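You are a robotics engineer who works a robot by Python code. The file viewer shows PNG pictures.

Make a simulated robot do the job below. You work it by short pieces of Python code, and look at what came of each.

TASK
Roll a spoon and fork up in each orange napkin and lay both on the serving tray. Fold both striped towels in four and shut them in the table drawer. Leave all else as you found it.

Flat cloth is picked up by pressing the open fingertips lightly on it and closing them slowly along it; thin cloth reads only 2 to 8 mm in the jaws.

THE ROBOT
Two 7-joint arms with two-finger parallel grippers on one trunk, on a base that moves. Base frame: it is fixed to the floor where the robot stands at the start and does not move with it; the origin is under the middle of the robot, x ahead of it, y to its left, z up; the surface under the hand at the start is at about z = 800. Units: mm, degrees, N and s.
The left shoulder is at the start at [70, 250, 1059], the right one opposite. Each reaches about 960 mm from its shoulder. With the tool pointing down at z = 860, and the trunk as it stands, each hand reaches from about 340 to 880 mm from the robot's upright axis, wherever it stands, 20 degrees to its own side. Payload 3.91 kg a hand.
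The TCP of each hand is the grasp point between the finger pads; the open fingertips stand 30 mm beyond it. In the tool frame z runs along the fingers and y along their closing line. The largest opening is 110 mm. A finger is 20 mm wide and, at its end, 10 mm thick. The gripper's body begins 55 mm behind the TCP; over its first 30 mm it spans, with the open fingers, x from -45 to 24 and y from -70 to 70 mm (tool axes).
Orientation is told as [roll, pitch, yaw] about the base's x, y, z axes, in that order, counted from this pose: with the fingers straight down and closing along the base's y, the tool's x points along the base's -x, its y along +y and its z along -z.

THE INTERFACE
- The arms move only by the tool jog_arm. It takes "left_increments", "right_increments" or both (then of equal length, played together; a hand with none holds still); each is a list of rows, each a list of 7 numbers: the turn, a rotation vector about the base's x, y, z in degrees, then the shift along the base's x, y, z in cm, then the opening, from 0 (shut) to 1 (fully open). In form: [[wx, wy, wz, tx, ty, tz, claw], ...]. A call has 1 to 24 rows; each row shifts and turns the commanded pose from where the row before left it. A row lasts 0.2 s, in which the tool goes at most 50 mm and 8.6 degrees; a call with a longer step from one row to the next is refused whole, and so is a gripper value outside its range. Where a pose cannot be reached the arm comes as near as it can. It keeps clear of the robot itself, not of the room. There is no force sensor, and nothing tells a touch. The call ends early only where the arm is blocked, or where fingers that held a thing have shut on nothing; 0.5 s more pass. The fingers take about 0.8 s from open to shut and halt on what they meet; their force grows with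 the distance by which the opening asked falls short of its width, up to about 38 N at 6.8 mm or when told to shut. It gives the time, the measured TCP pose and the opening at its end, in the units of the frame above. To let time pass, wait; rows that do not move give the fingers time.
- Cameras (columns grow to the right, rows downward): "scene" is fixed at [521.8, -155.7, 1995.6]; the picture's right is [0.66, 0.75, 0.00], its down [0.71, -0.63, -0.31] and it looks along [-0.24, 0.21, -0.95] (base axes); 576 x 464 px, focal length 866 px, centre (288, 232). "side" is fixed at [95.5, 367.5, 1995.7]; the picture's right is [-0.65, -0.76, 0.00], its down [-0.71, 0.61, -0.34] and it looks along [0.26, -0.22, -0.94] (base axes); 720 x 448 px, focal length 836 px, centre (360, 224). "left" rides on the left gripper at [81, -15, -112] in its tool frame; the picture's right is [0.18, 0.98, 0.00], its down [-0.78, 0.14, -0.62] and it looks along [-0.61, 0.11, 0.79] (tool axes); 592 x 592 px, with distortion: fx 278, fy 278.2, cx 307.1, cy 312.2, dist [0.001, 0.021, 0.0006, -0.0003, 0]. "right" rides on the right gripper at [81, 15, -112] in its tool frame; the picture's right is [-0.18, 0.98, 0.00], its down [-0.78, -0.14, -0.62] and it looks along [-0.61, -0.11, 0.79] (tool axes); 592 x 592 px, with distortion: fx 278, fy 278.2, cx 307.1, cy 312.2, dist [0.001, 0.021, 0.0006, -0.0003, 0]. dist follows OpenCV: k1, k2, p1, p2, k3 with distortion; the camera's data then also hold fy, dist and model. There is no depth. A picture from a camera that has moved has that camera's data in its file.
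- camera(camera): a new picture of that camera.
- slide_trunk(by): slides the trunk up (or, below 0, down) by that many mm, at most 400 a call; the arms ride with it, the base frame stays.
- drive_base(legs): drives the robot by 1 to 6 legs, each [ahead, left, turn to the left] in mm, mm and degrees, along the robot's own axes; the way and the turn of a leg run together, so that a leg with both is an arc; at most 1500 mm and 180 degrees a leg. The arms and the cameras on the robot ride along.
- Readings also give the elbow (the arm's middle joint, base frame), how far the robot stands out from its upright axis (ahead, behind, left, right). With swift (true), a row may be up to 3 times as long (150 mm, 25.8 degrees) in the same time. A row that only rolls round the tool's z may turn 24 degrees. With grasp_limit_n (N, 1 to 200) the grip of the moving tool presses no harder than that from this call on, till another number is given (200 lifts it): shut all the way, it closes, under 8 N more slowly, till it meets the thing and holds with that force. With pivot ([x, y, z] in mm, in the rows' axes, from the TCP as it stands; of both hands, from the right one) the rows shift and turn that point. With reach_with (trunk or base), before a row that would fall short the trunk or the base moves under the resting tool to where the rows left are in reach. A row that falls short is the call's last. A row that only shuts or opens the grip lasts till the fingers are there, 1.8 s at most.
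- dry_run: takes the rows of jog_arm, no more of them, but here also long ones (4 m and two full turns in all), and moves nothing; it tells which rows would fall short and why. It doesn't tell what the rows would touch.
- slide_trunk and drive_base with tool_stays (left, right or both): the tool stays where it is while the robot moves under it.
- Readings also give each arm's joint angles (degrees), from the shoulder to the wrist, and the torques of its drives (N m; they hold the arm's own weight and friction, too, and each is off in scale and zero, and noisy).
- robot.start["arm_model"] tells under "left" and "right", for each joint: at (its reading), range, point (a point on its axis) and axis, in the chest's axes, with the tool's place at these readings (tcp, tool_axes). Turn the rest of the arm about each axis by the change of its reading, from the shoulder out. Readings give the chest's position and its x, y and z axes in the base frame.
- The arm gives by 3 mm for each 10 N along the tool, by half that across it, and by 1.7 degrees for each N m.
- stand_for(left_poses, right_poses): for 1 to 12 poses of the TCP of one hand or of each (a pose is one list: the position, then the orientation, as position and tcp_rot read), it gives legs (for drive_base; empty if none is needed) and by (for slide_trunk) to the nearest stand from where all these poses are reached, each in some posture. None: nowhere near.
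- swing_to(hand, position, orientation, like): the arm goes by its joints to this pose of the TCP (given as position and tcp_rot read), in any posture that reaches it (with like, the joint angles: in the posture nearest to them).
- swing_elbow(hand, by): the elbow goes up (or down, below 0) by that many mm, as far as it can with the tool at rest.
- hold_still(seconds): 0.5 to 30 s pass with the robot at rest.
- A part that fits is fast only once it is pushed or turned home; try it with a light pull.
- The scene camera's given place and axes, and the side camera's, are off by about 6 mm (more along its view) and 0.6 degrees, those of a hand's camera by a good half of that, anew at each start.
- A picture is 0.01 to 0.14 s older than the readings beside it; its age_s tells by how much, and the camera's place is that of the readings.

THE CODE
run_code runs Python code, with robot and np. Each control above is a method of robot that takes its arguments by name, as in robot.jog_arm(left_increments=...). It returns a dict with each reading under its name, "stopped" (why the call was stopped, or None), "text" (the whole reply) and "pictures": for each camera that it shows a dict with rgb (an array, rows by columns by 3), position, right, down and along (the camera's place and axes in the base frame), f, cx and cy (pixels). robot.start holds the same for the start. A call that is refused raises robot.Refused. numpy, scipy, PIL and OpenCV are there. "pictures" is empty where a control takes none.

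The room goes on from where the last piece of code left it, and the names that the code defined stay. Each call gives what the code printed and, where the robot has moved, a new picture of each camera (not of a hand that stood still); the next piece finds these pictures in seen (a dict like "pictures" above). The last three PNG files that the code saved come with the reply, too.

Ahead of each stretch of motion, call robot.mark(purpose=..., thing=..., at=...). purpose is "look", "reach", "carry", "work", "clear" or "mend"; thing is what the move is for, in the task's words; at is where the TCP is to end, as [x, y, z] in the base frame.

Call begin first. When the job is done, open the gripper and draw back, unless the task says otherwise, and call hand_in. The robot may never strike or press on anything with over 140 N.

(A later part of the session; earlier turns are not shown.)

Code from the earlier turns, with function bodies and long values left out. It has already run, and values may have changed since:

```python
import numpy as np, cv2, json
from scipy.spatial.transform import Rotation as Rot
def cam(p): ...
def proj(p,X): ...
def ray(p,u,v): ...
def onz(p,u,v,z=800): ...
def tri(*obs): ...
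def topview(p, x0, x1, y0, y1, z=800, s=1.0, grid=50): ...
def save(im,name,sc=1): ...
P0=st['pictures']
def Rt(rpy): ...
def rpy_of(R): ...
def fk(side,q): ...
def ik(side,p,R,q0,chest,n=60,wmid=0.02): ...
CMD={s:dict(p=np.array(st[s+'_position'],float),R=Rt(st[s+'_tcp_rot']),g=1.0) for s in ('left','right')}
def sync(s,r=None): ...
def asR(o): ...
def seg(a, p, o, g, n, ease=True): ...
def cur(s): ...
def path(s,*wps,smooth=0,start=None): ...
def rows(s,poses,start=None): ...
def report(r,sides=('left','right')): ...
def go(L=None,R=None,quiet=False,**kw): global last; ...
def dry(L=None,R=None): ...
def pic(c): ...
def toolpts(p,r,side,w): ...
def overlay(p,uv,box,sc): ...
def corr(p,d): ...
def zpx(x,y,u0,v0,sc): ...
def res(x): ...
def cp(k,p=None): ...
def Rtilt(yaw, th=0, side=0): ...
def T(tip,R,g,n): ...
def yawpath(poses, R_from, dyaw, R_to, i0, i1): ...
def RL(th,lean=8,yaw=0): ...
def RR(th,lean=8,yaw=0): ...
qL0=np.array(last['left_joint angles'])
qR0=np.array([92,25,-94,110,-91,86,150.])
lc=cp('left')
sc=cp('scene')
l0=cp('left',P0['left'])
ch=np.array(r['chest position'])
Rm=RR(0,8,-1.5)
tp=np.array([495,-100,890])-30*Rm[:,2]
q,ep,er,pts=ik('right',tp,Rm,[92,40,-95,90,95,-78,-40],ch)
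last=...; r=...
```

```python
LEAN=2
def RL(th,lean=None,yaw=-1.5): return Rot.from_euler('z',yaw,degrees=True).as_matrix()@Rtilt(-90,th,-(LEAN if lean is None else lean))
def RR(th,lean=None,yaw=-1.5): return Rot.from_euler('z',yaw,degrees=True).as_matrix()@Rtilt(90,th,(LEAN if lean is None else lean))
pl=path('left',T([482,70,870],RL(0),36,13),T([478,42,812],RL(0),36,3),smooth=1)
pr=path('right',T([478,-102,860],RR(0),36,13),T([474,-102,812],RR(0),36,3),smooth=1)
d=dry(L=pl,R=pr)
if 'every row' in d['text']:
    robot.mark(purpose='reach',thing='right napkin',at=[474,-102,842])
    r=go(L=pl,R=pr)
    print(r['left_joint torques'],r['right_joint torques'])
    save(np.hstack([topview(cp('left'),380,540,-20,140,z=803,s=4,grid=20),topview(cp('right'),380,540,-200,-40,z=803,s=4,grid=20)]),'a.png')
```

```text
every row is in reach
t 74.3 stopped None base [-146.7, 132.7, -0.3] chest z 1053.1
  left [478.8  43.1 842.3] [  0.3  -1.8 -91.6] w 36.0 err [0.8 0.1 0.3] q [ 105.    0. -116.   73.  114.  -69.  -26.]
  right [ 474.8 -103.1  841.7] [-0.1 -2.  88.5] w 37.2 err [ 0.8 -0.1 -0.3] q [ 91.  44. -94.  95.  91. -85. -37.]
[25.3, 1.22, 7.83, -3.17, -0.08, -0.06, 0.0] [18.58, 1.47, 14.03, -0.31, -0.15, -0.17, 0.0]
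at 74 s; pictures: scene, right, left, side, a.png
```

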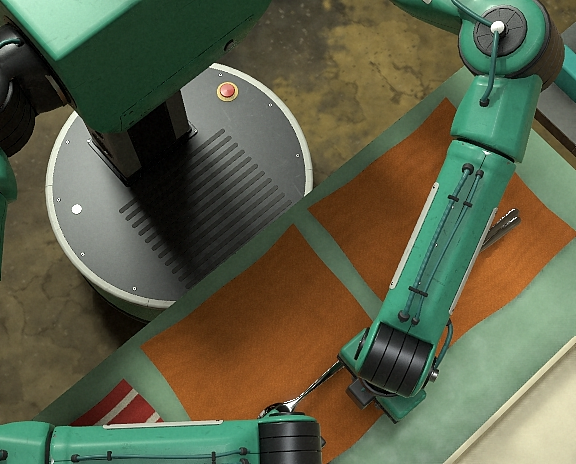

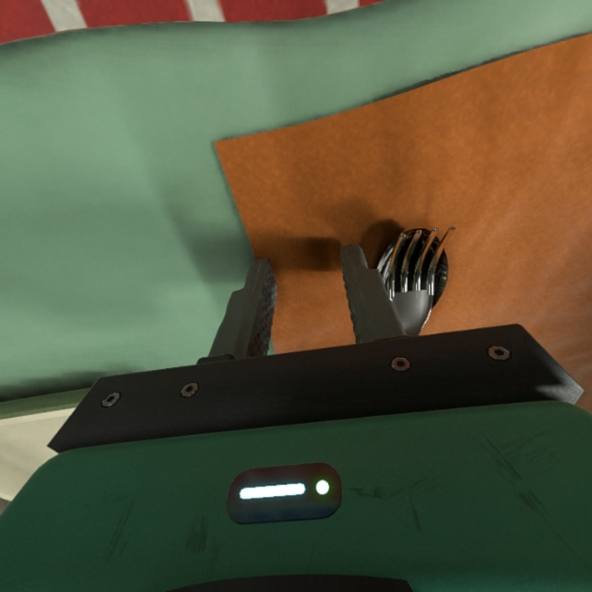

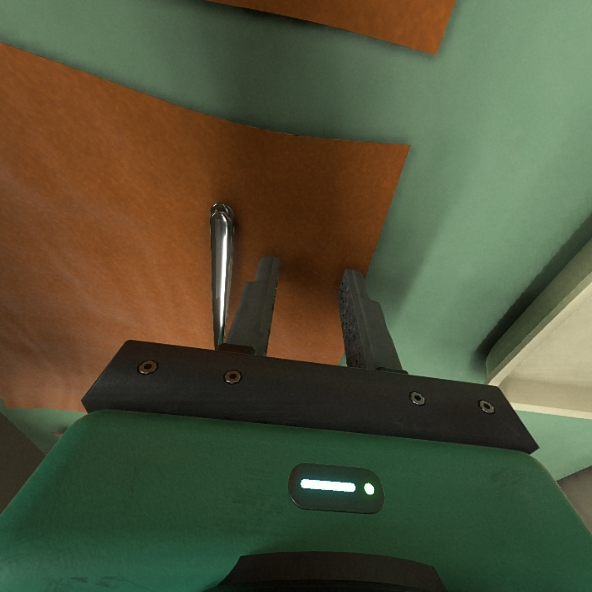

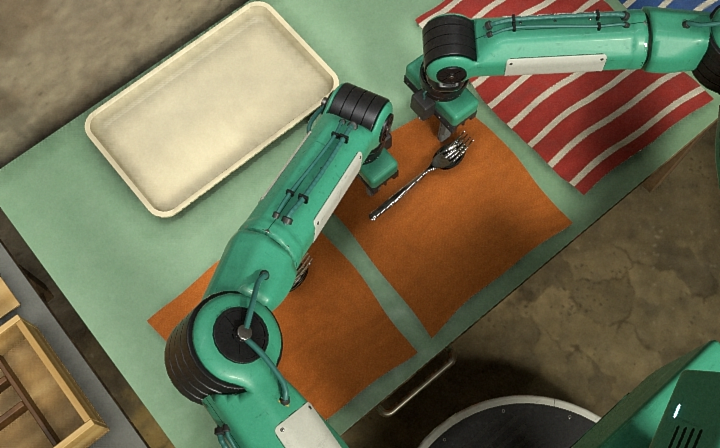

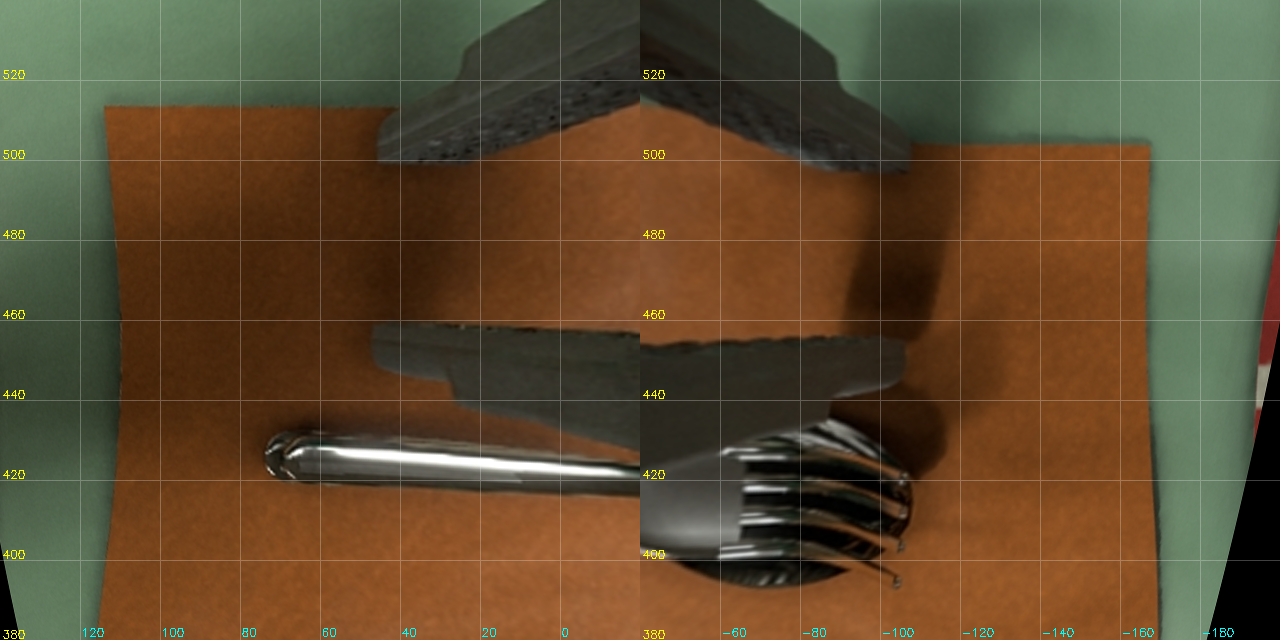

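```python
def tq(r): print('   tq',r['left_joint torques'],r['right_joint torques'])
robot.mark(purpose='reach',thing='right napkin',at=[474,-102,830])
r=go(L=path('left',T([482,42,803],RL(0),36,2)),R=path('right',T([473.5,-102,803],RR(0),36,2)));tq(r)
r=go(L=path('left',T([482,42,799.5],RL(0),36,1)),R=path('right',T([473.5,-102,799.5],RR(0),36,1)));tq(r)
```

```text
t 75.4 stopped None base [-146.7, 132.7, -0.3] chest z 1053.2
  left [482.7  42.8 833.8] [  0.3  -1.8 -91.6] w 36.0 err [ 0.7 -0.2  0.8] q [ 104.   -0. -116.   72.  113.  -69.  -26.]
  right [ 474.1 -103.1  834. ] [-0.3 -2.  88.5] w 36.0 err [ 0.6 -0.1  1. ] q [ 90.  44. -94.  96.  90. -84. -37.]
   tq [25.8, 0.96, 7.93, -3.57, -0.1, 0.01, -0.06] [17.8, 2.19, 12.81, -0.61, -0.16, -0.17, 0.14]
t 76.0 stopped None base [-146.6, 132.7, -0.3] chest z 1053.5
  left [482.6  42.8 833.5] [  0.6  -1.8 -91.5] w 36.0 err [ 0.6 -0.2  4. ] q [ 104.   -0. -116.   72.  113.  -68.  -26.]
  right [ 473.8 -102.9  833.9] [-0.4 -1.9 88.5] w 36.0 err [0.3 0.1 4.4] q [ 90.  44. -94.  96.  90. -84. -37.]
   tq [22.35, 1.06, 5.71, -2.57, -0.09, 0.1, -0.09] [13.45, 0.99, 8.84, -0.61, 0.03, -0.13, 0.12]
at 76 s; pictures: scene, right, left, side
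```

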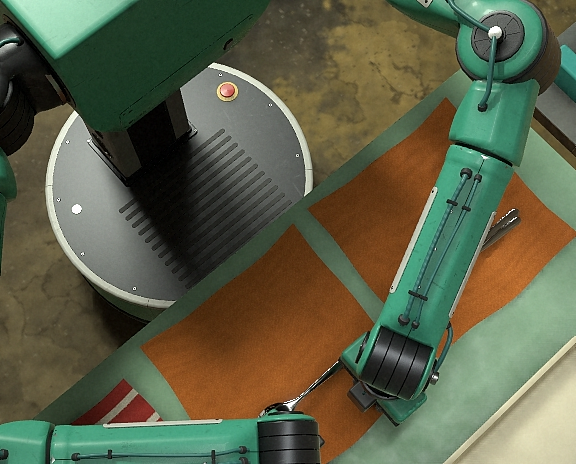

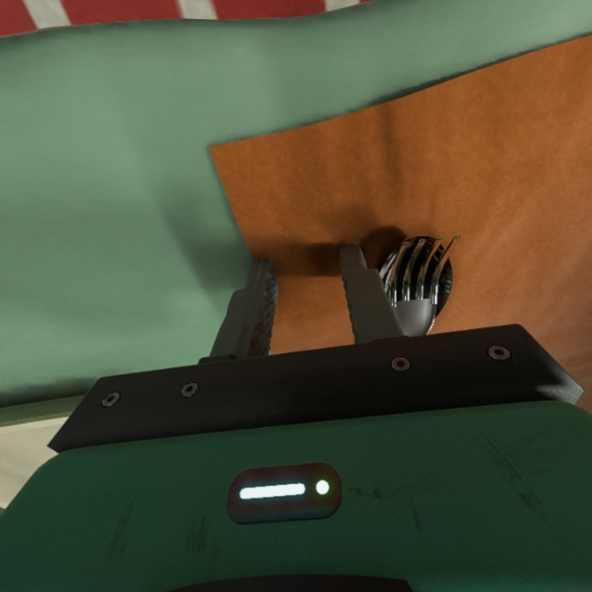

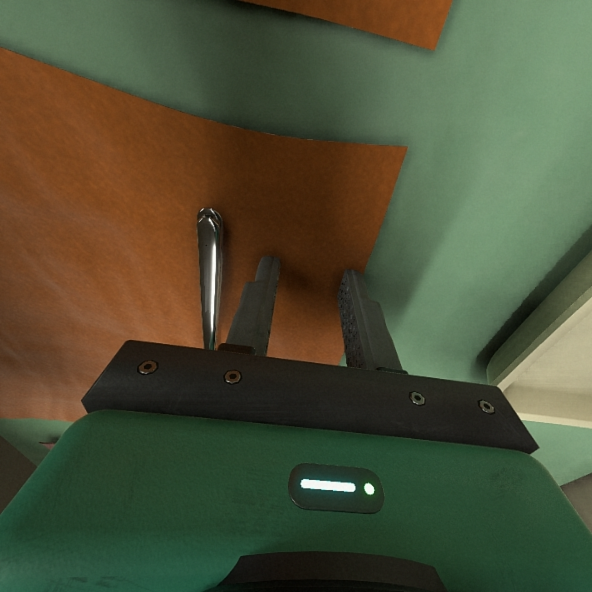

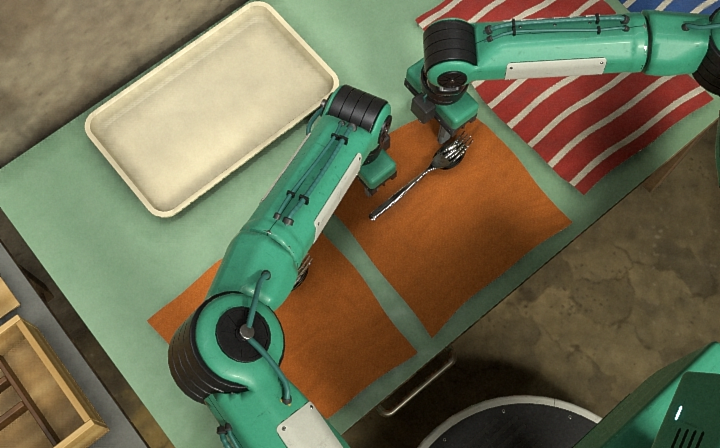

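```python
r=go(L=path('left',T([468,42,801],RL(0),0,8)),R=path('right',T([460,-102,801],RR(0),0,8)),grasp_limit_n=25);tq(r)
def both(sc=2,box=(120,60,500,360),name='a.png'):
    u0,v0,u1,v1=box
    save(np.hstack([pic('left')['rgb'][v0:v1,u0:u1],pic('right')['rgb'][v0:v1,u0:u1]]),name,sc)
both()
```

```text
t 77.9 stopped None base [-146.7, 132.7, -0.3] chest z 1053.3
  left [468.5  42.2 833.3] [  0.1  -1.9 -91.5] w 1.8 err [ 0.5 -0.8  2.3] q [ 104.    1. -116.   75.  112.  -68.  -24.]
  right [ 461.2 -102.9  834. ] [-0.2 -2.2 88.6] w 1.8 err [1.2 0.1 3. ] q [ 90.  45. -93.  98.  90. -84. -36.]
   tq [23.59, 1.65, 6.71, -2.48, -0.02, -0.15, -0.02] [15.11, 2.65, 10.27, 0.28, 0.23, -0.71, 0.1]
at 78 s; pictures: scene, right, left, side, a.png
```

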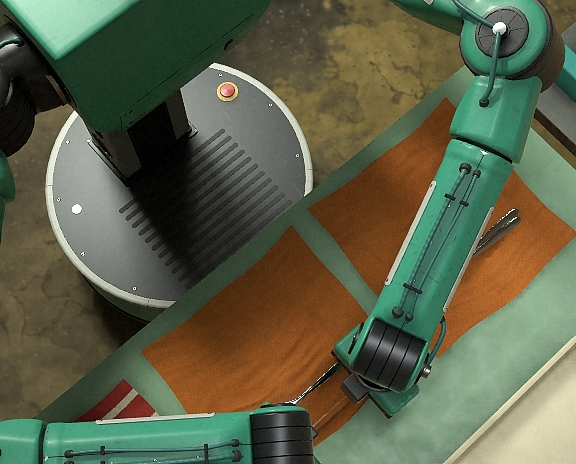

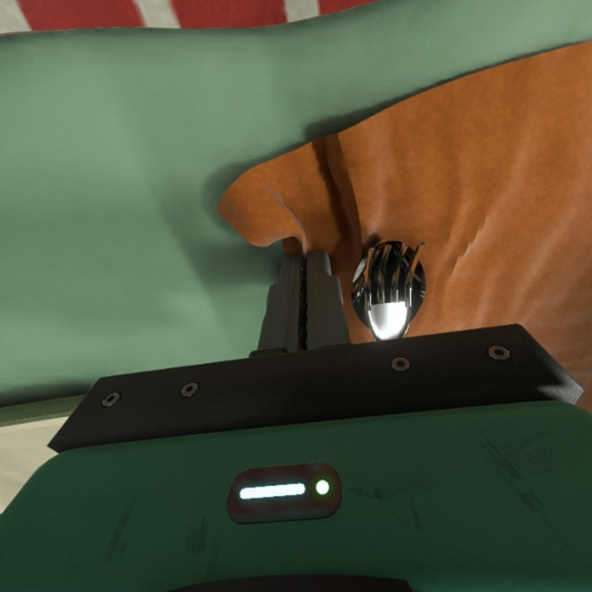

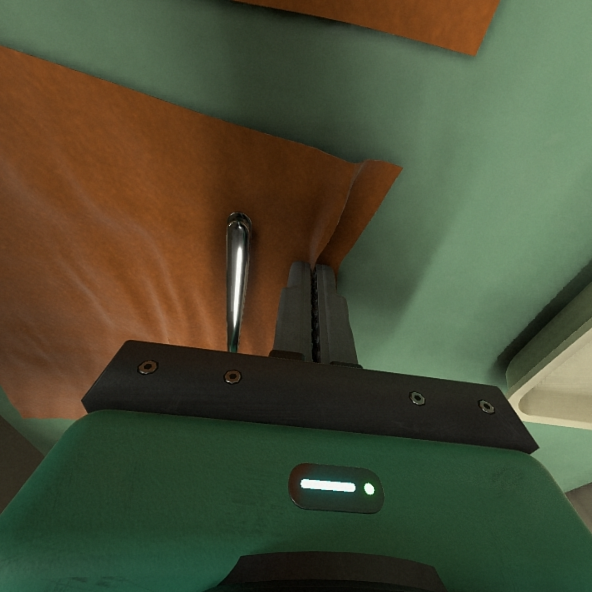

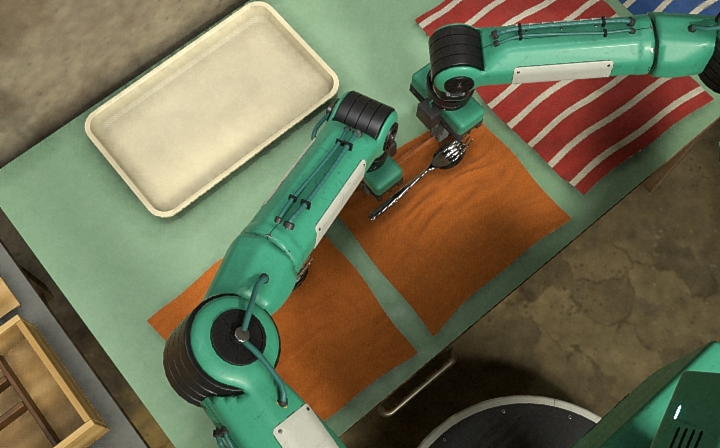

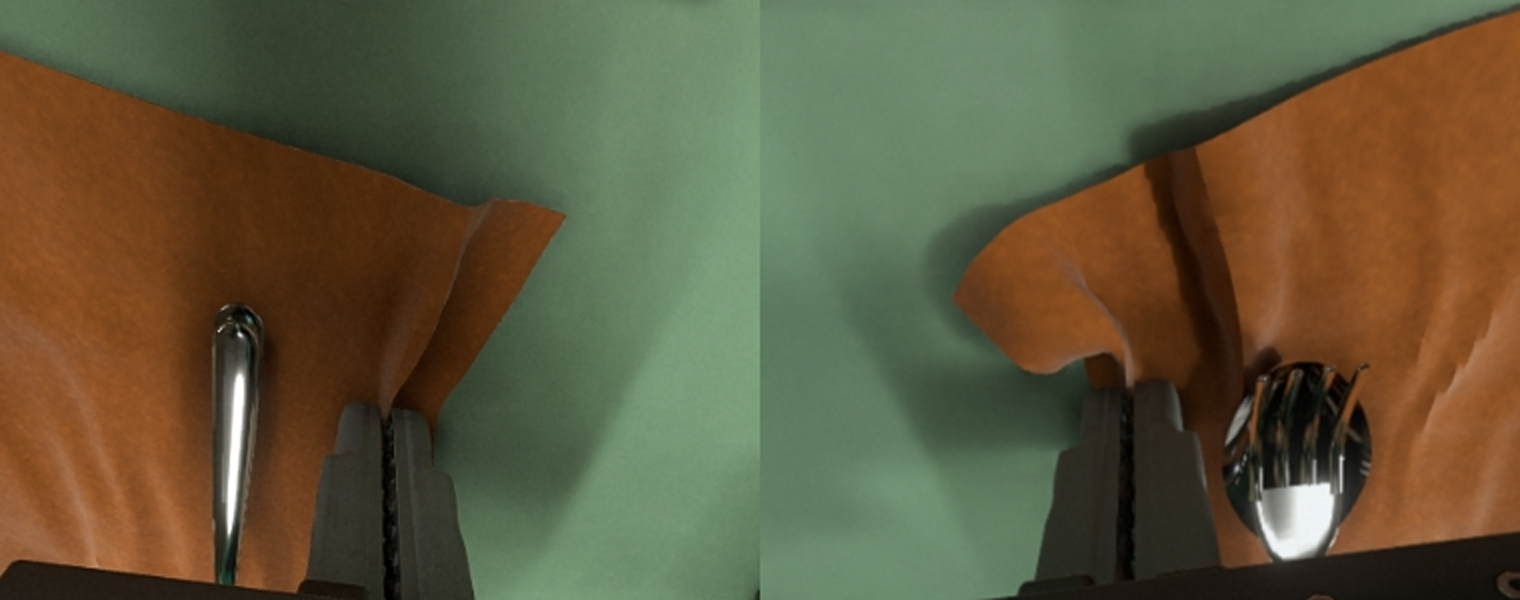

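```python
def two(wps,yl=42,yr=-102,dxl=6,smooth=1,**kw):
    # wps: (x, z, tilt, opening, rows) of the fingertips' middle
    pl=path('left',*[T([x+dxl,yl,z],RL(th),g,n) for x,z,th,g,n in wps],smooth=smooth)
    pr=path('right',*[T([x,yr,z],RR(th),g,n) for x,z,th,g,n in wps],smooth=smooth)
    return go(L=pl,R=pr,**kw)
robot.mark(purpose='work',thing='right napkin',at=[395,-102,860])
r=two([(455,826,8,0,3),(435,840,20,0,3),(410,838,33,0,3)],dxl=5)
both()
```

```text
t 80.2 stopped None base [-146.7, 132.7, -0.3] chest z 1052.6
  left [398.5  42.9 863.2] [ 32.9  -1.6 -92.8] w 1.8 err [-0.2 -0.6  0.1] q [ 123.   -4. -126.  106.   77.  -53.   23.]
  right [ 393.7 -102.4  863.4] [-33.1  -1.8  89.7] w 1.8 err [0.1 0.2 0.3] q [ 90.  58. -95. 130.  55. -75. -12.]
at 80 s; pictures: scene, right, left, side, a.png
```

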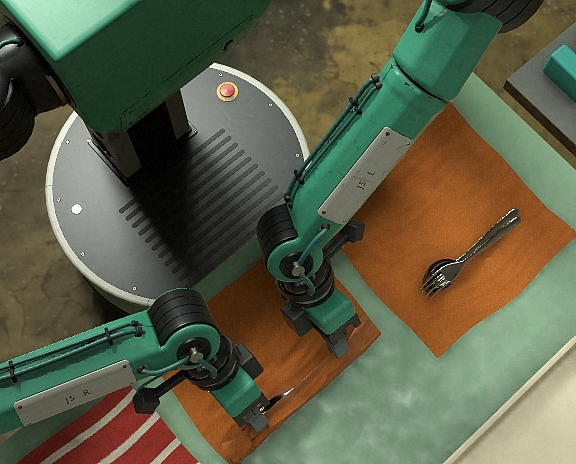

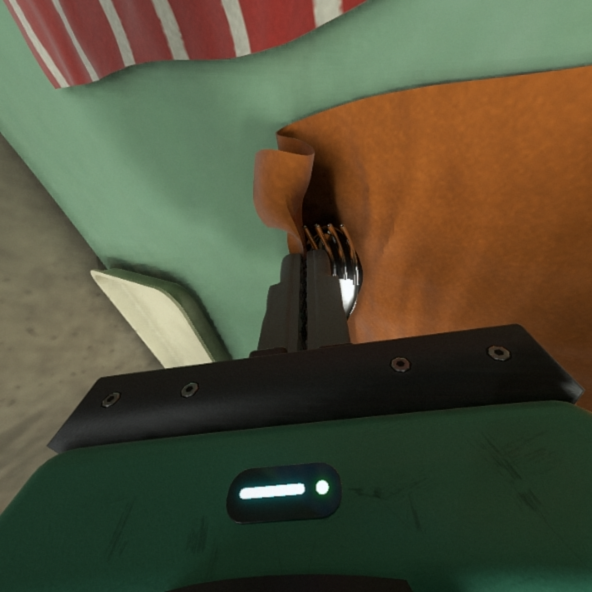

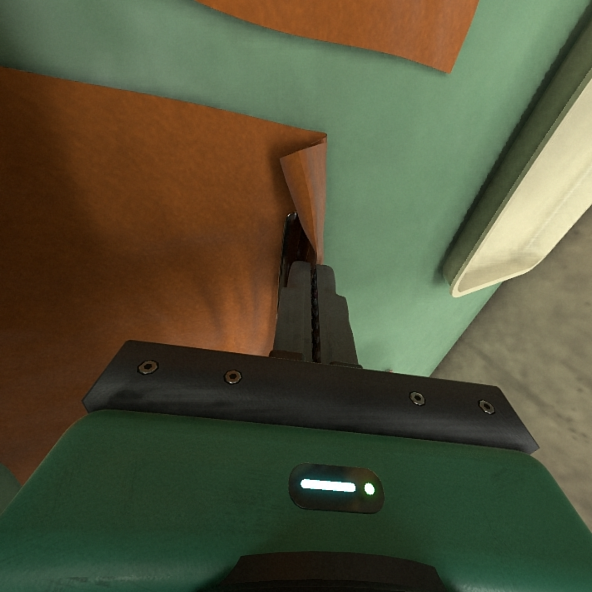

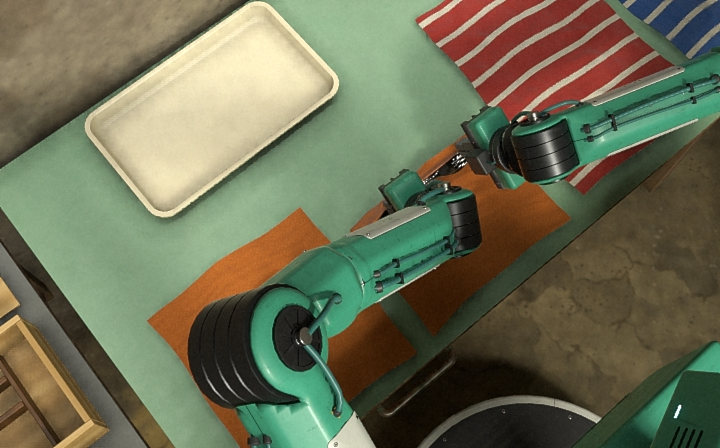

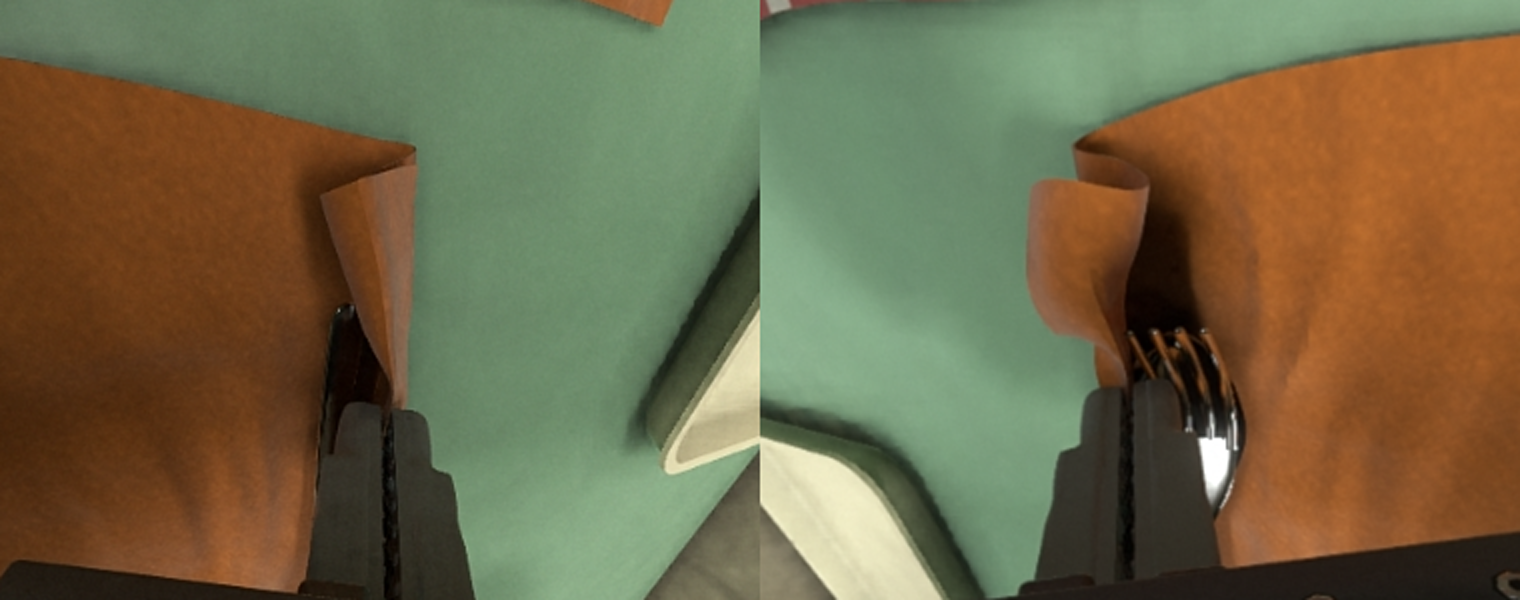

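```python
def tops(x0=200,x1=540,y0=-200,y1=150,z=815,s=2.2,name='b.png'):
    save(np.hstack([topview(cp('side'),x0,x1,y0,y1,z=z,s=s),topview(cp('scene'),x0,x1,y0,y1,z=z,s=s)]),name)
tops()
both(4,(220,110,400,330))
```

```text
at 81 s; pictures: b.png, a.png
```

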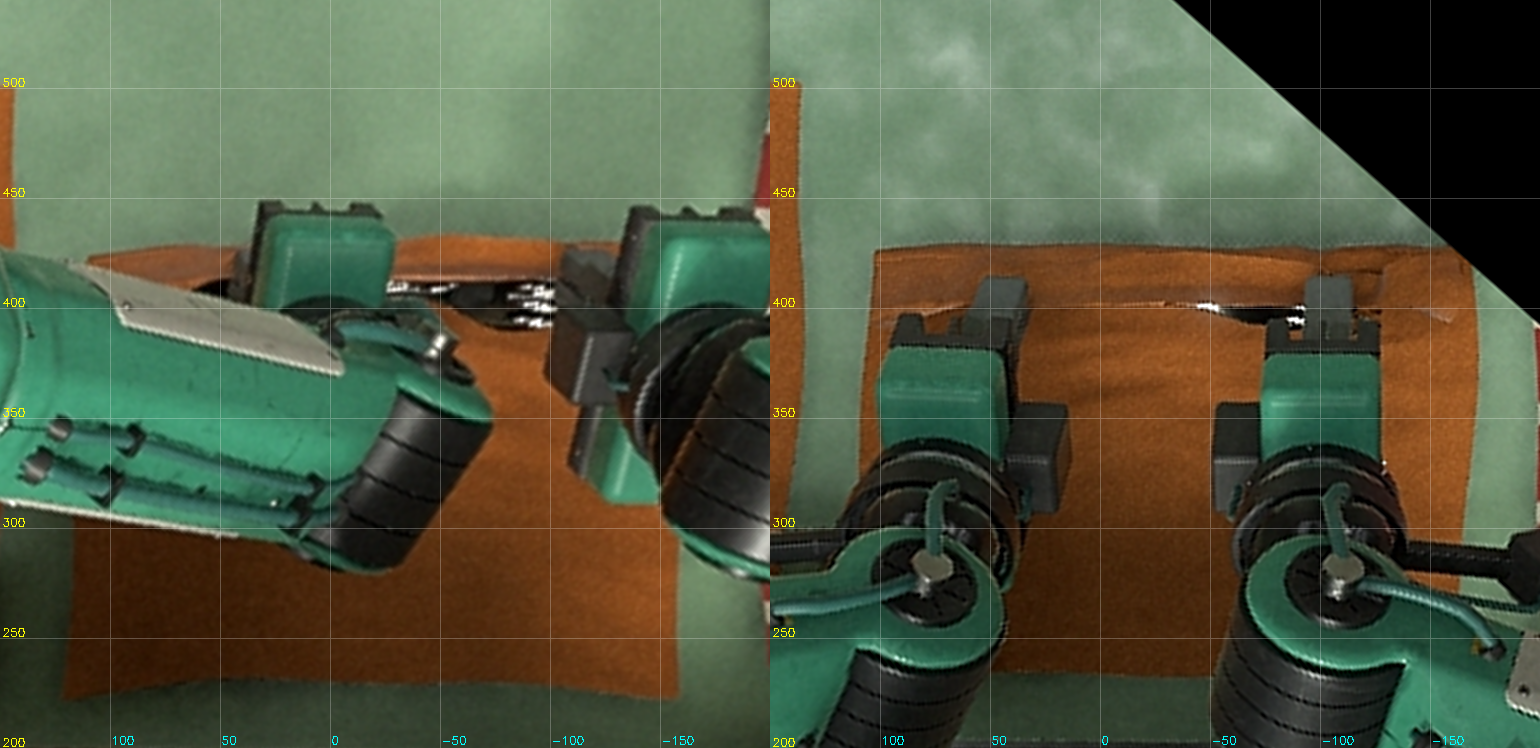

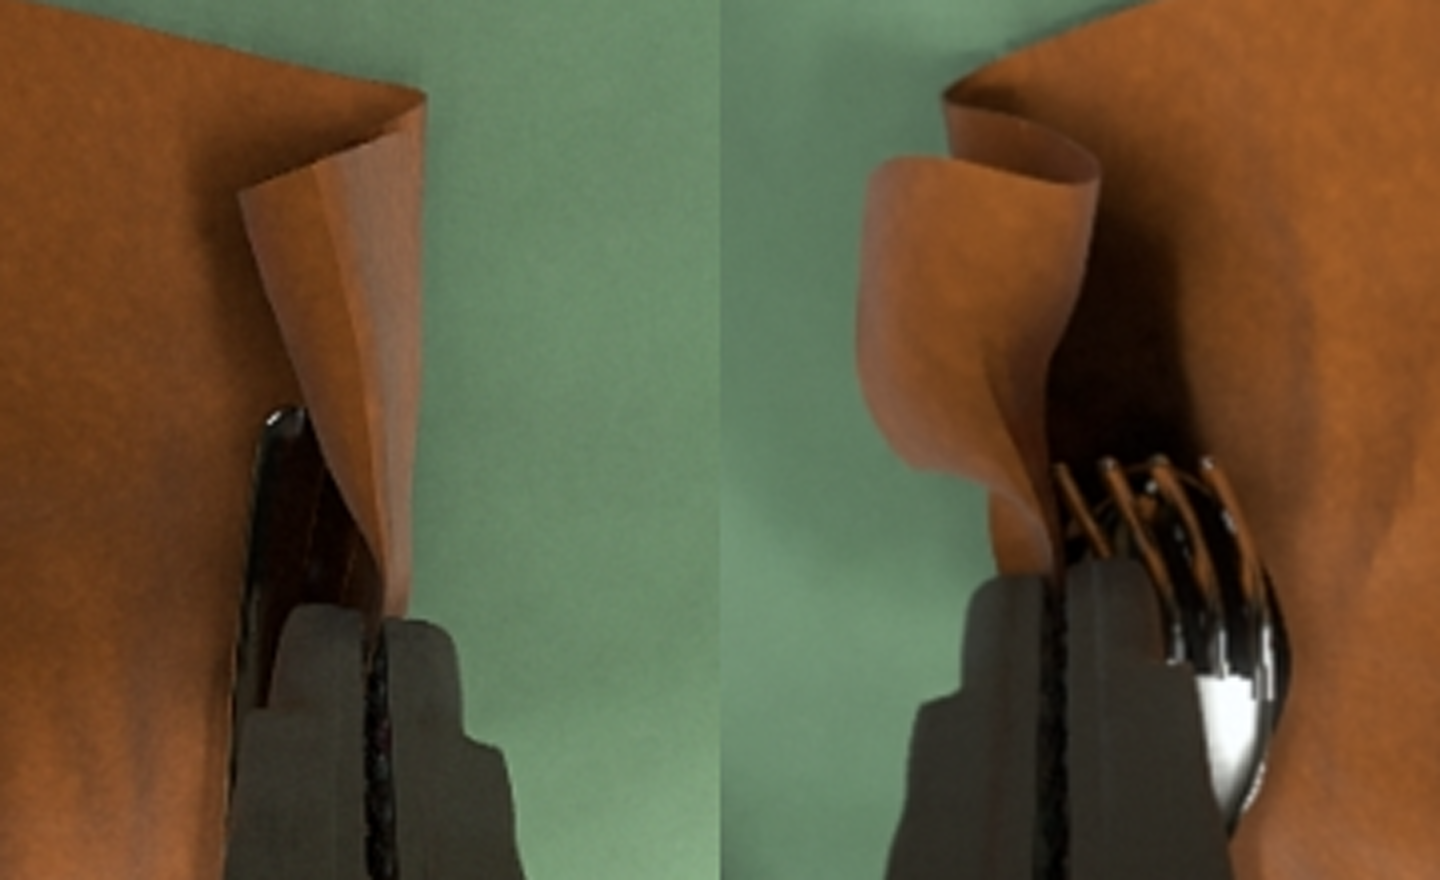

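```python
pl=path('left',T([397,42,833],RL(42),0,2),T([380,42,820],RL(45),0,3),smooth=1)
pr=path('right',T([392,-102,835],RR(42),0,2),T([374,-102,821],RR(45),0,3),smooth=1)
dry(L=pl,R=pr)
r=go(L=pl,R=pr)
tops()
both(4,(220,110,400,330))
```

```text
every row is in reach
t 81.9 stopped None base [-146.6, 132.7, -0.3] chest z 1052.9
  left [358.5  43.3 841.1] [ 44.6  -1.4 -93. ] w 1.8 err [-0.3 -0.3 -0.1] q [ 121.   -8. -127.  115.   58.  -64.   44.]
  right [ 353.  -101.7  842.7] [-45.   -1.8  89.8] w 1.8 err [0.2 0.8 0.5] q [ 84.  61. -99. 140.  32. -76.  -1.]
at 82 s; pictures: scene, right, left, side, b.png, a.png
```

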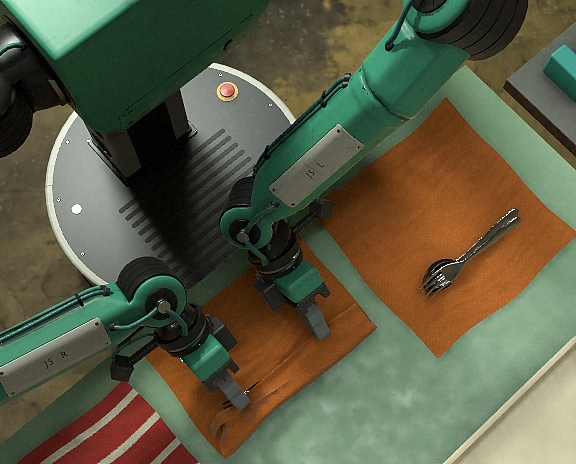

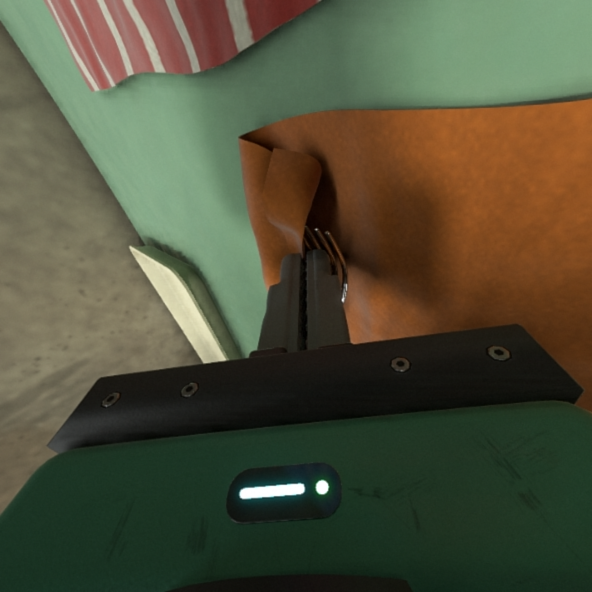

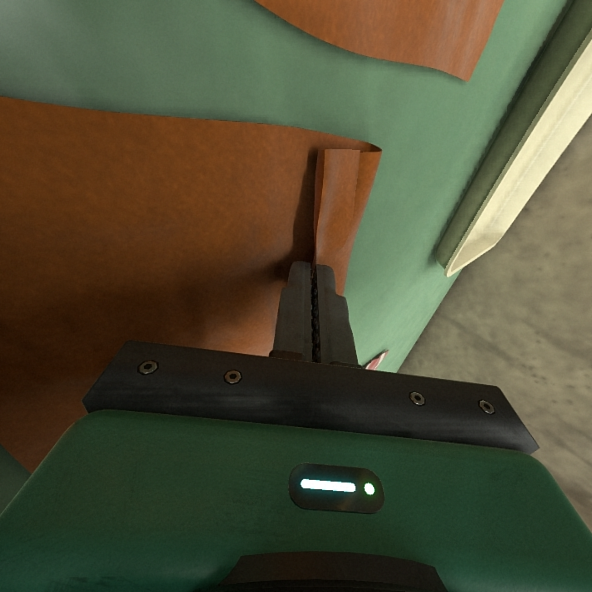

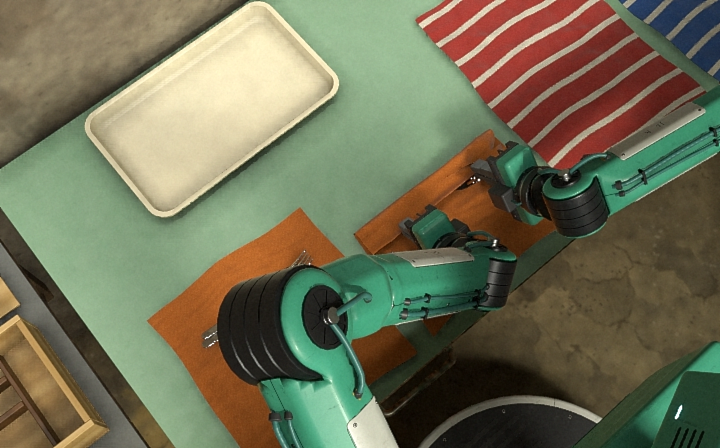

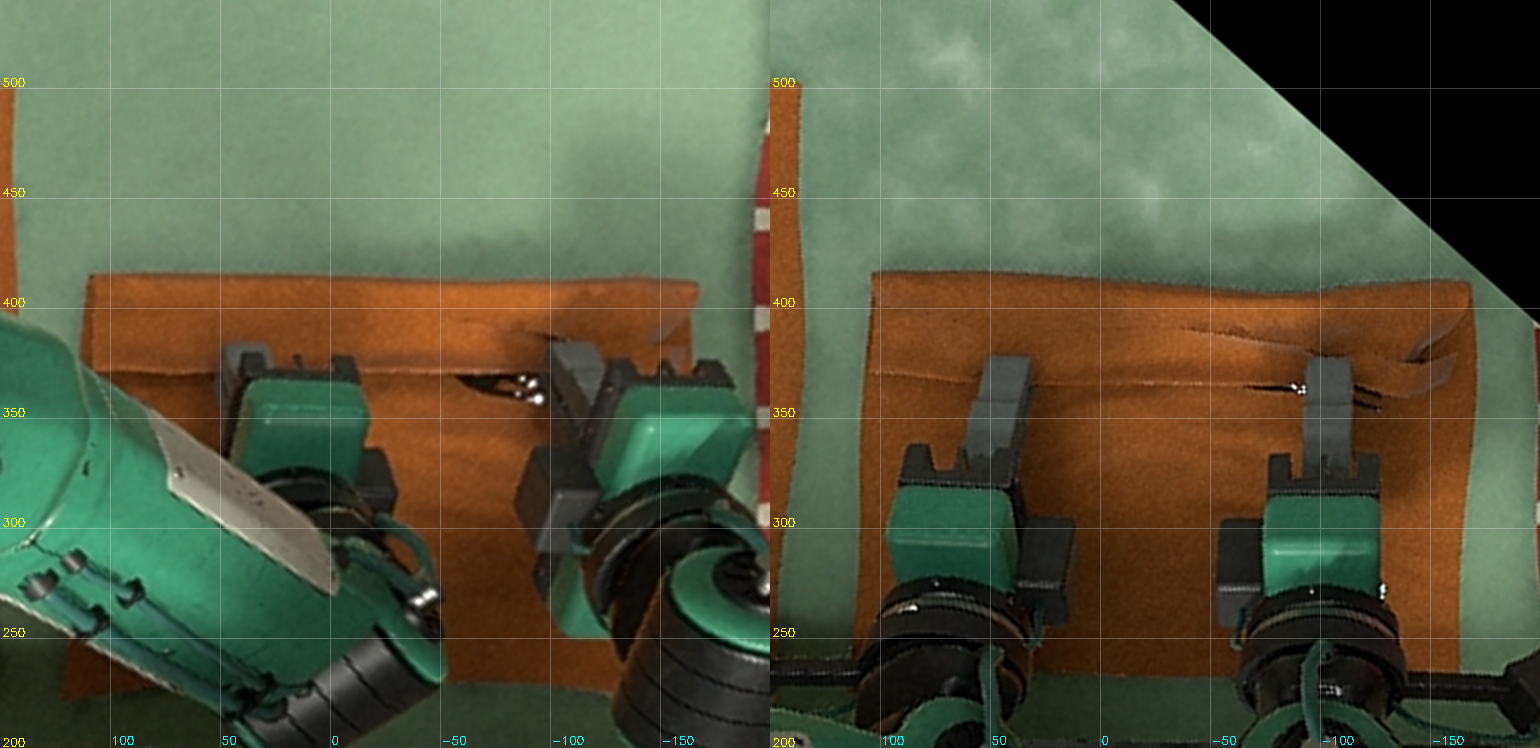

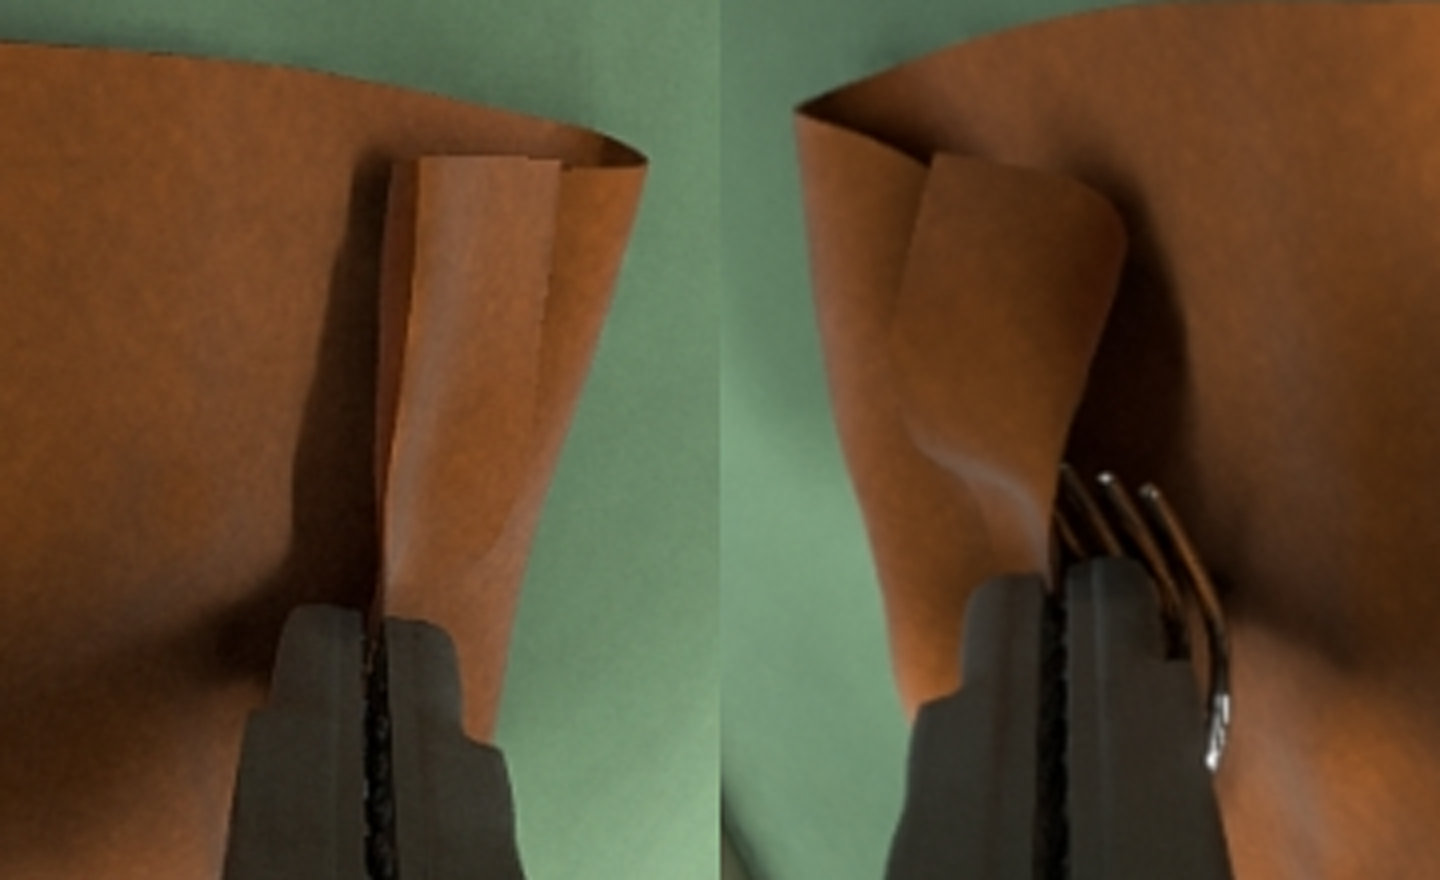

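```python
pl=path('left',T([380,42,826],RL(42),14,2),T([366,42,848],RL(30),30,2),T([385,42,872],RL(0),75,5),smooth=1)
pr=path('right',T([375,-102,828],RR(42),14,2),T([362,-100,850],RR(30),30,2),T([380,-96,872],RR(0),75,5),smooth=1)
r=go(L=pl,R=pr)
tops()
both(3,(170,60,420,350))
```

```text
t 84.3 stopped None base [-146.7, 132.7, -0.3] chest z 1053.3
  left [385.4  42.7 902. ] [ -0.2  -2.  -91.6] w 74.7 err [ 0.4 -0.3  0. ] q [ 113.    5. -112.   92.  114.  -69.  -13.]
  right [381.  -96.8 901.9] [ 0.  -2.2 88.7] w 74.7 err [ 1.   0.2 -0.1] q [ 96.  51. -91. 114.  96. -90. -27.]
at 84 s; pictures: scene, right, left, side, b.png, a.png
```

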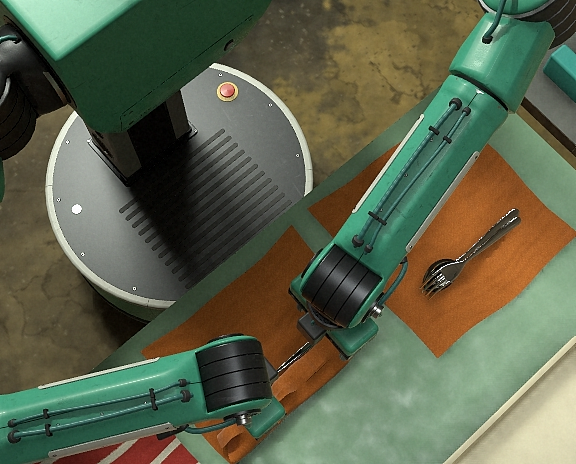

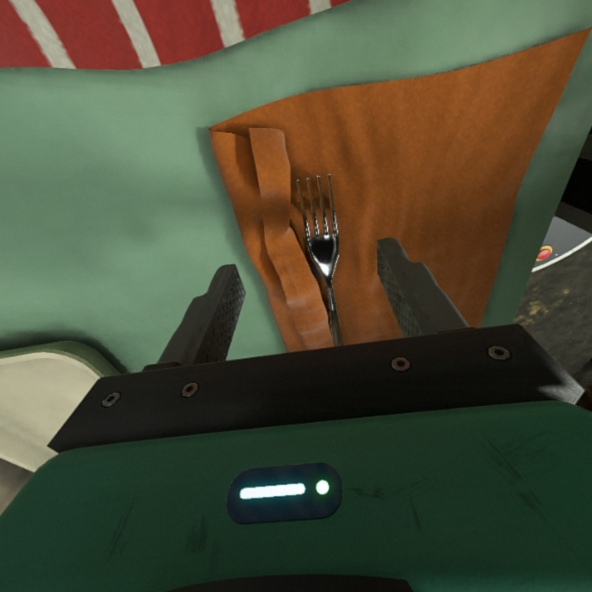

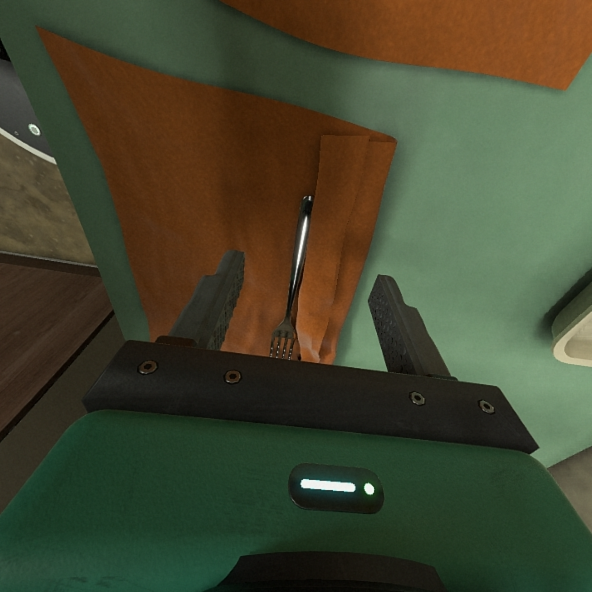

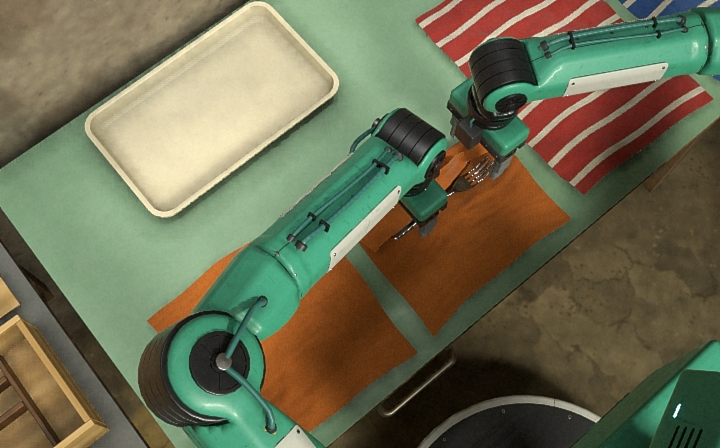

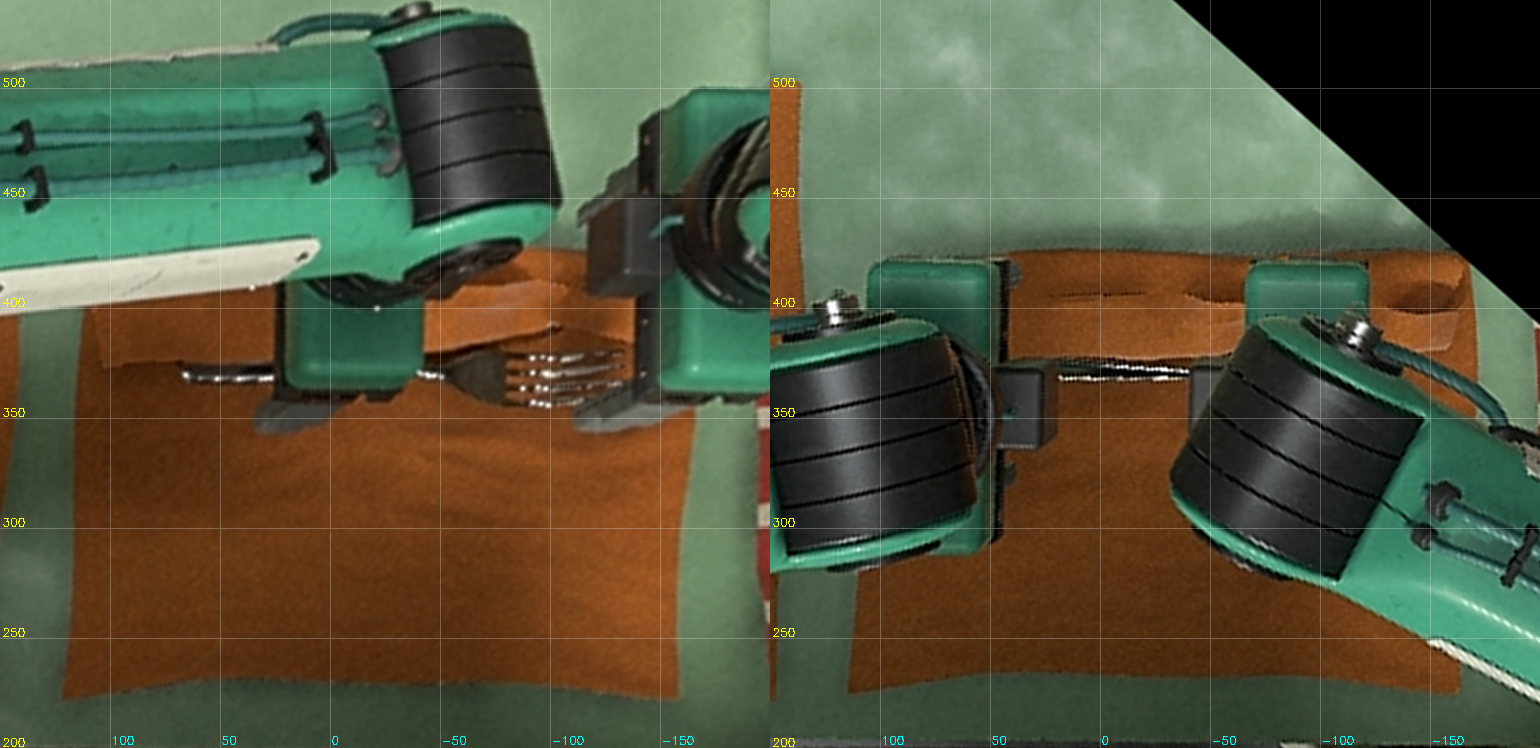

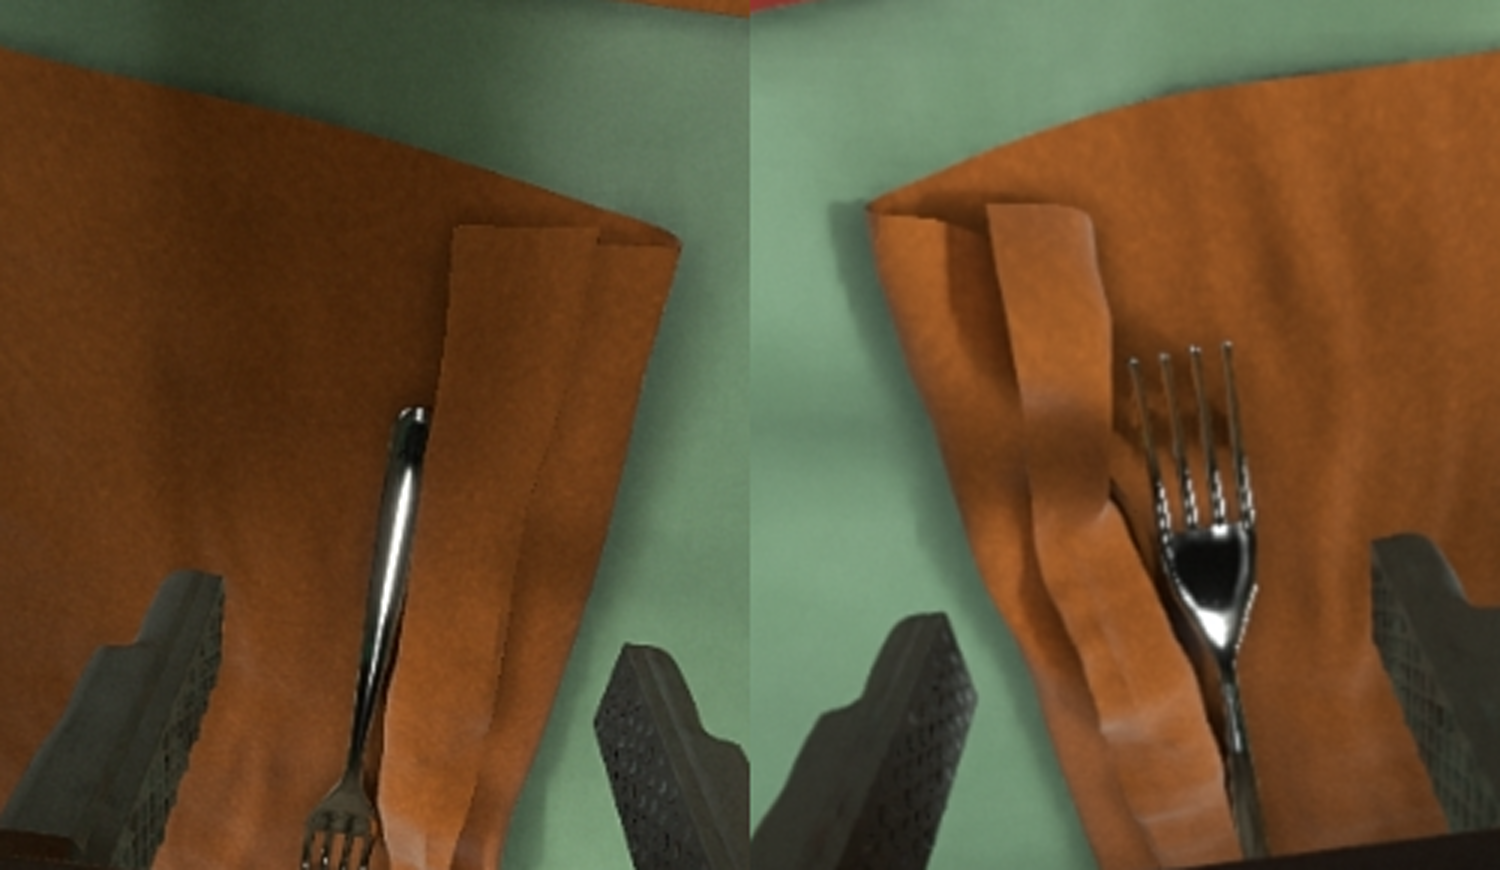

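```python
robot.mark(purpose='reach',thing='right napkin',at=[252,-100,842])
pl=path('left',T([270,44,850],RL(0),34,4),T([257,45,813],RL(0),32,3),smooth=1)
pr=path('right',T([265,-97,850],RR(0),34,4),T([251,-97,813],RR(0),32,3),smooth=1)
d=dry(L=pl,R=pr)
if 'every row' in d['text']:
    r=go(L=pl,R=pr)
    save(np.hstack([topview(cp('left'),200,440,-20,140,z=803,s=4,grid=20),topview(cp('right'),200,440,-200,-40,z=803,s=4,grid=20)]),'a.png')
    tops()
```

```text
every row is in reach
t 86.0 stopped None base [-146.6, 132.7, -0.3] chest z 1053.5
  left [256.9  45.3 842.5] [  0.1  -1.8 -91.6] w 31.8 err [-0.1 -0.7 -0.5] q [ 115.    2. -115.  112.  106.  -58.    9.]
  right [251.1 -98.  842.7] [ 0.  -2.  88.6] w 33.6 err [ 0.1  0.  -0.3] q [ 92.  60. -96. 136.  88. -85. -13.]
at 86 s; pictures: scene, right, left, side, a.png, b.png
```

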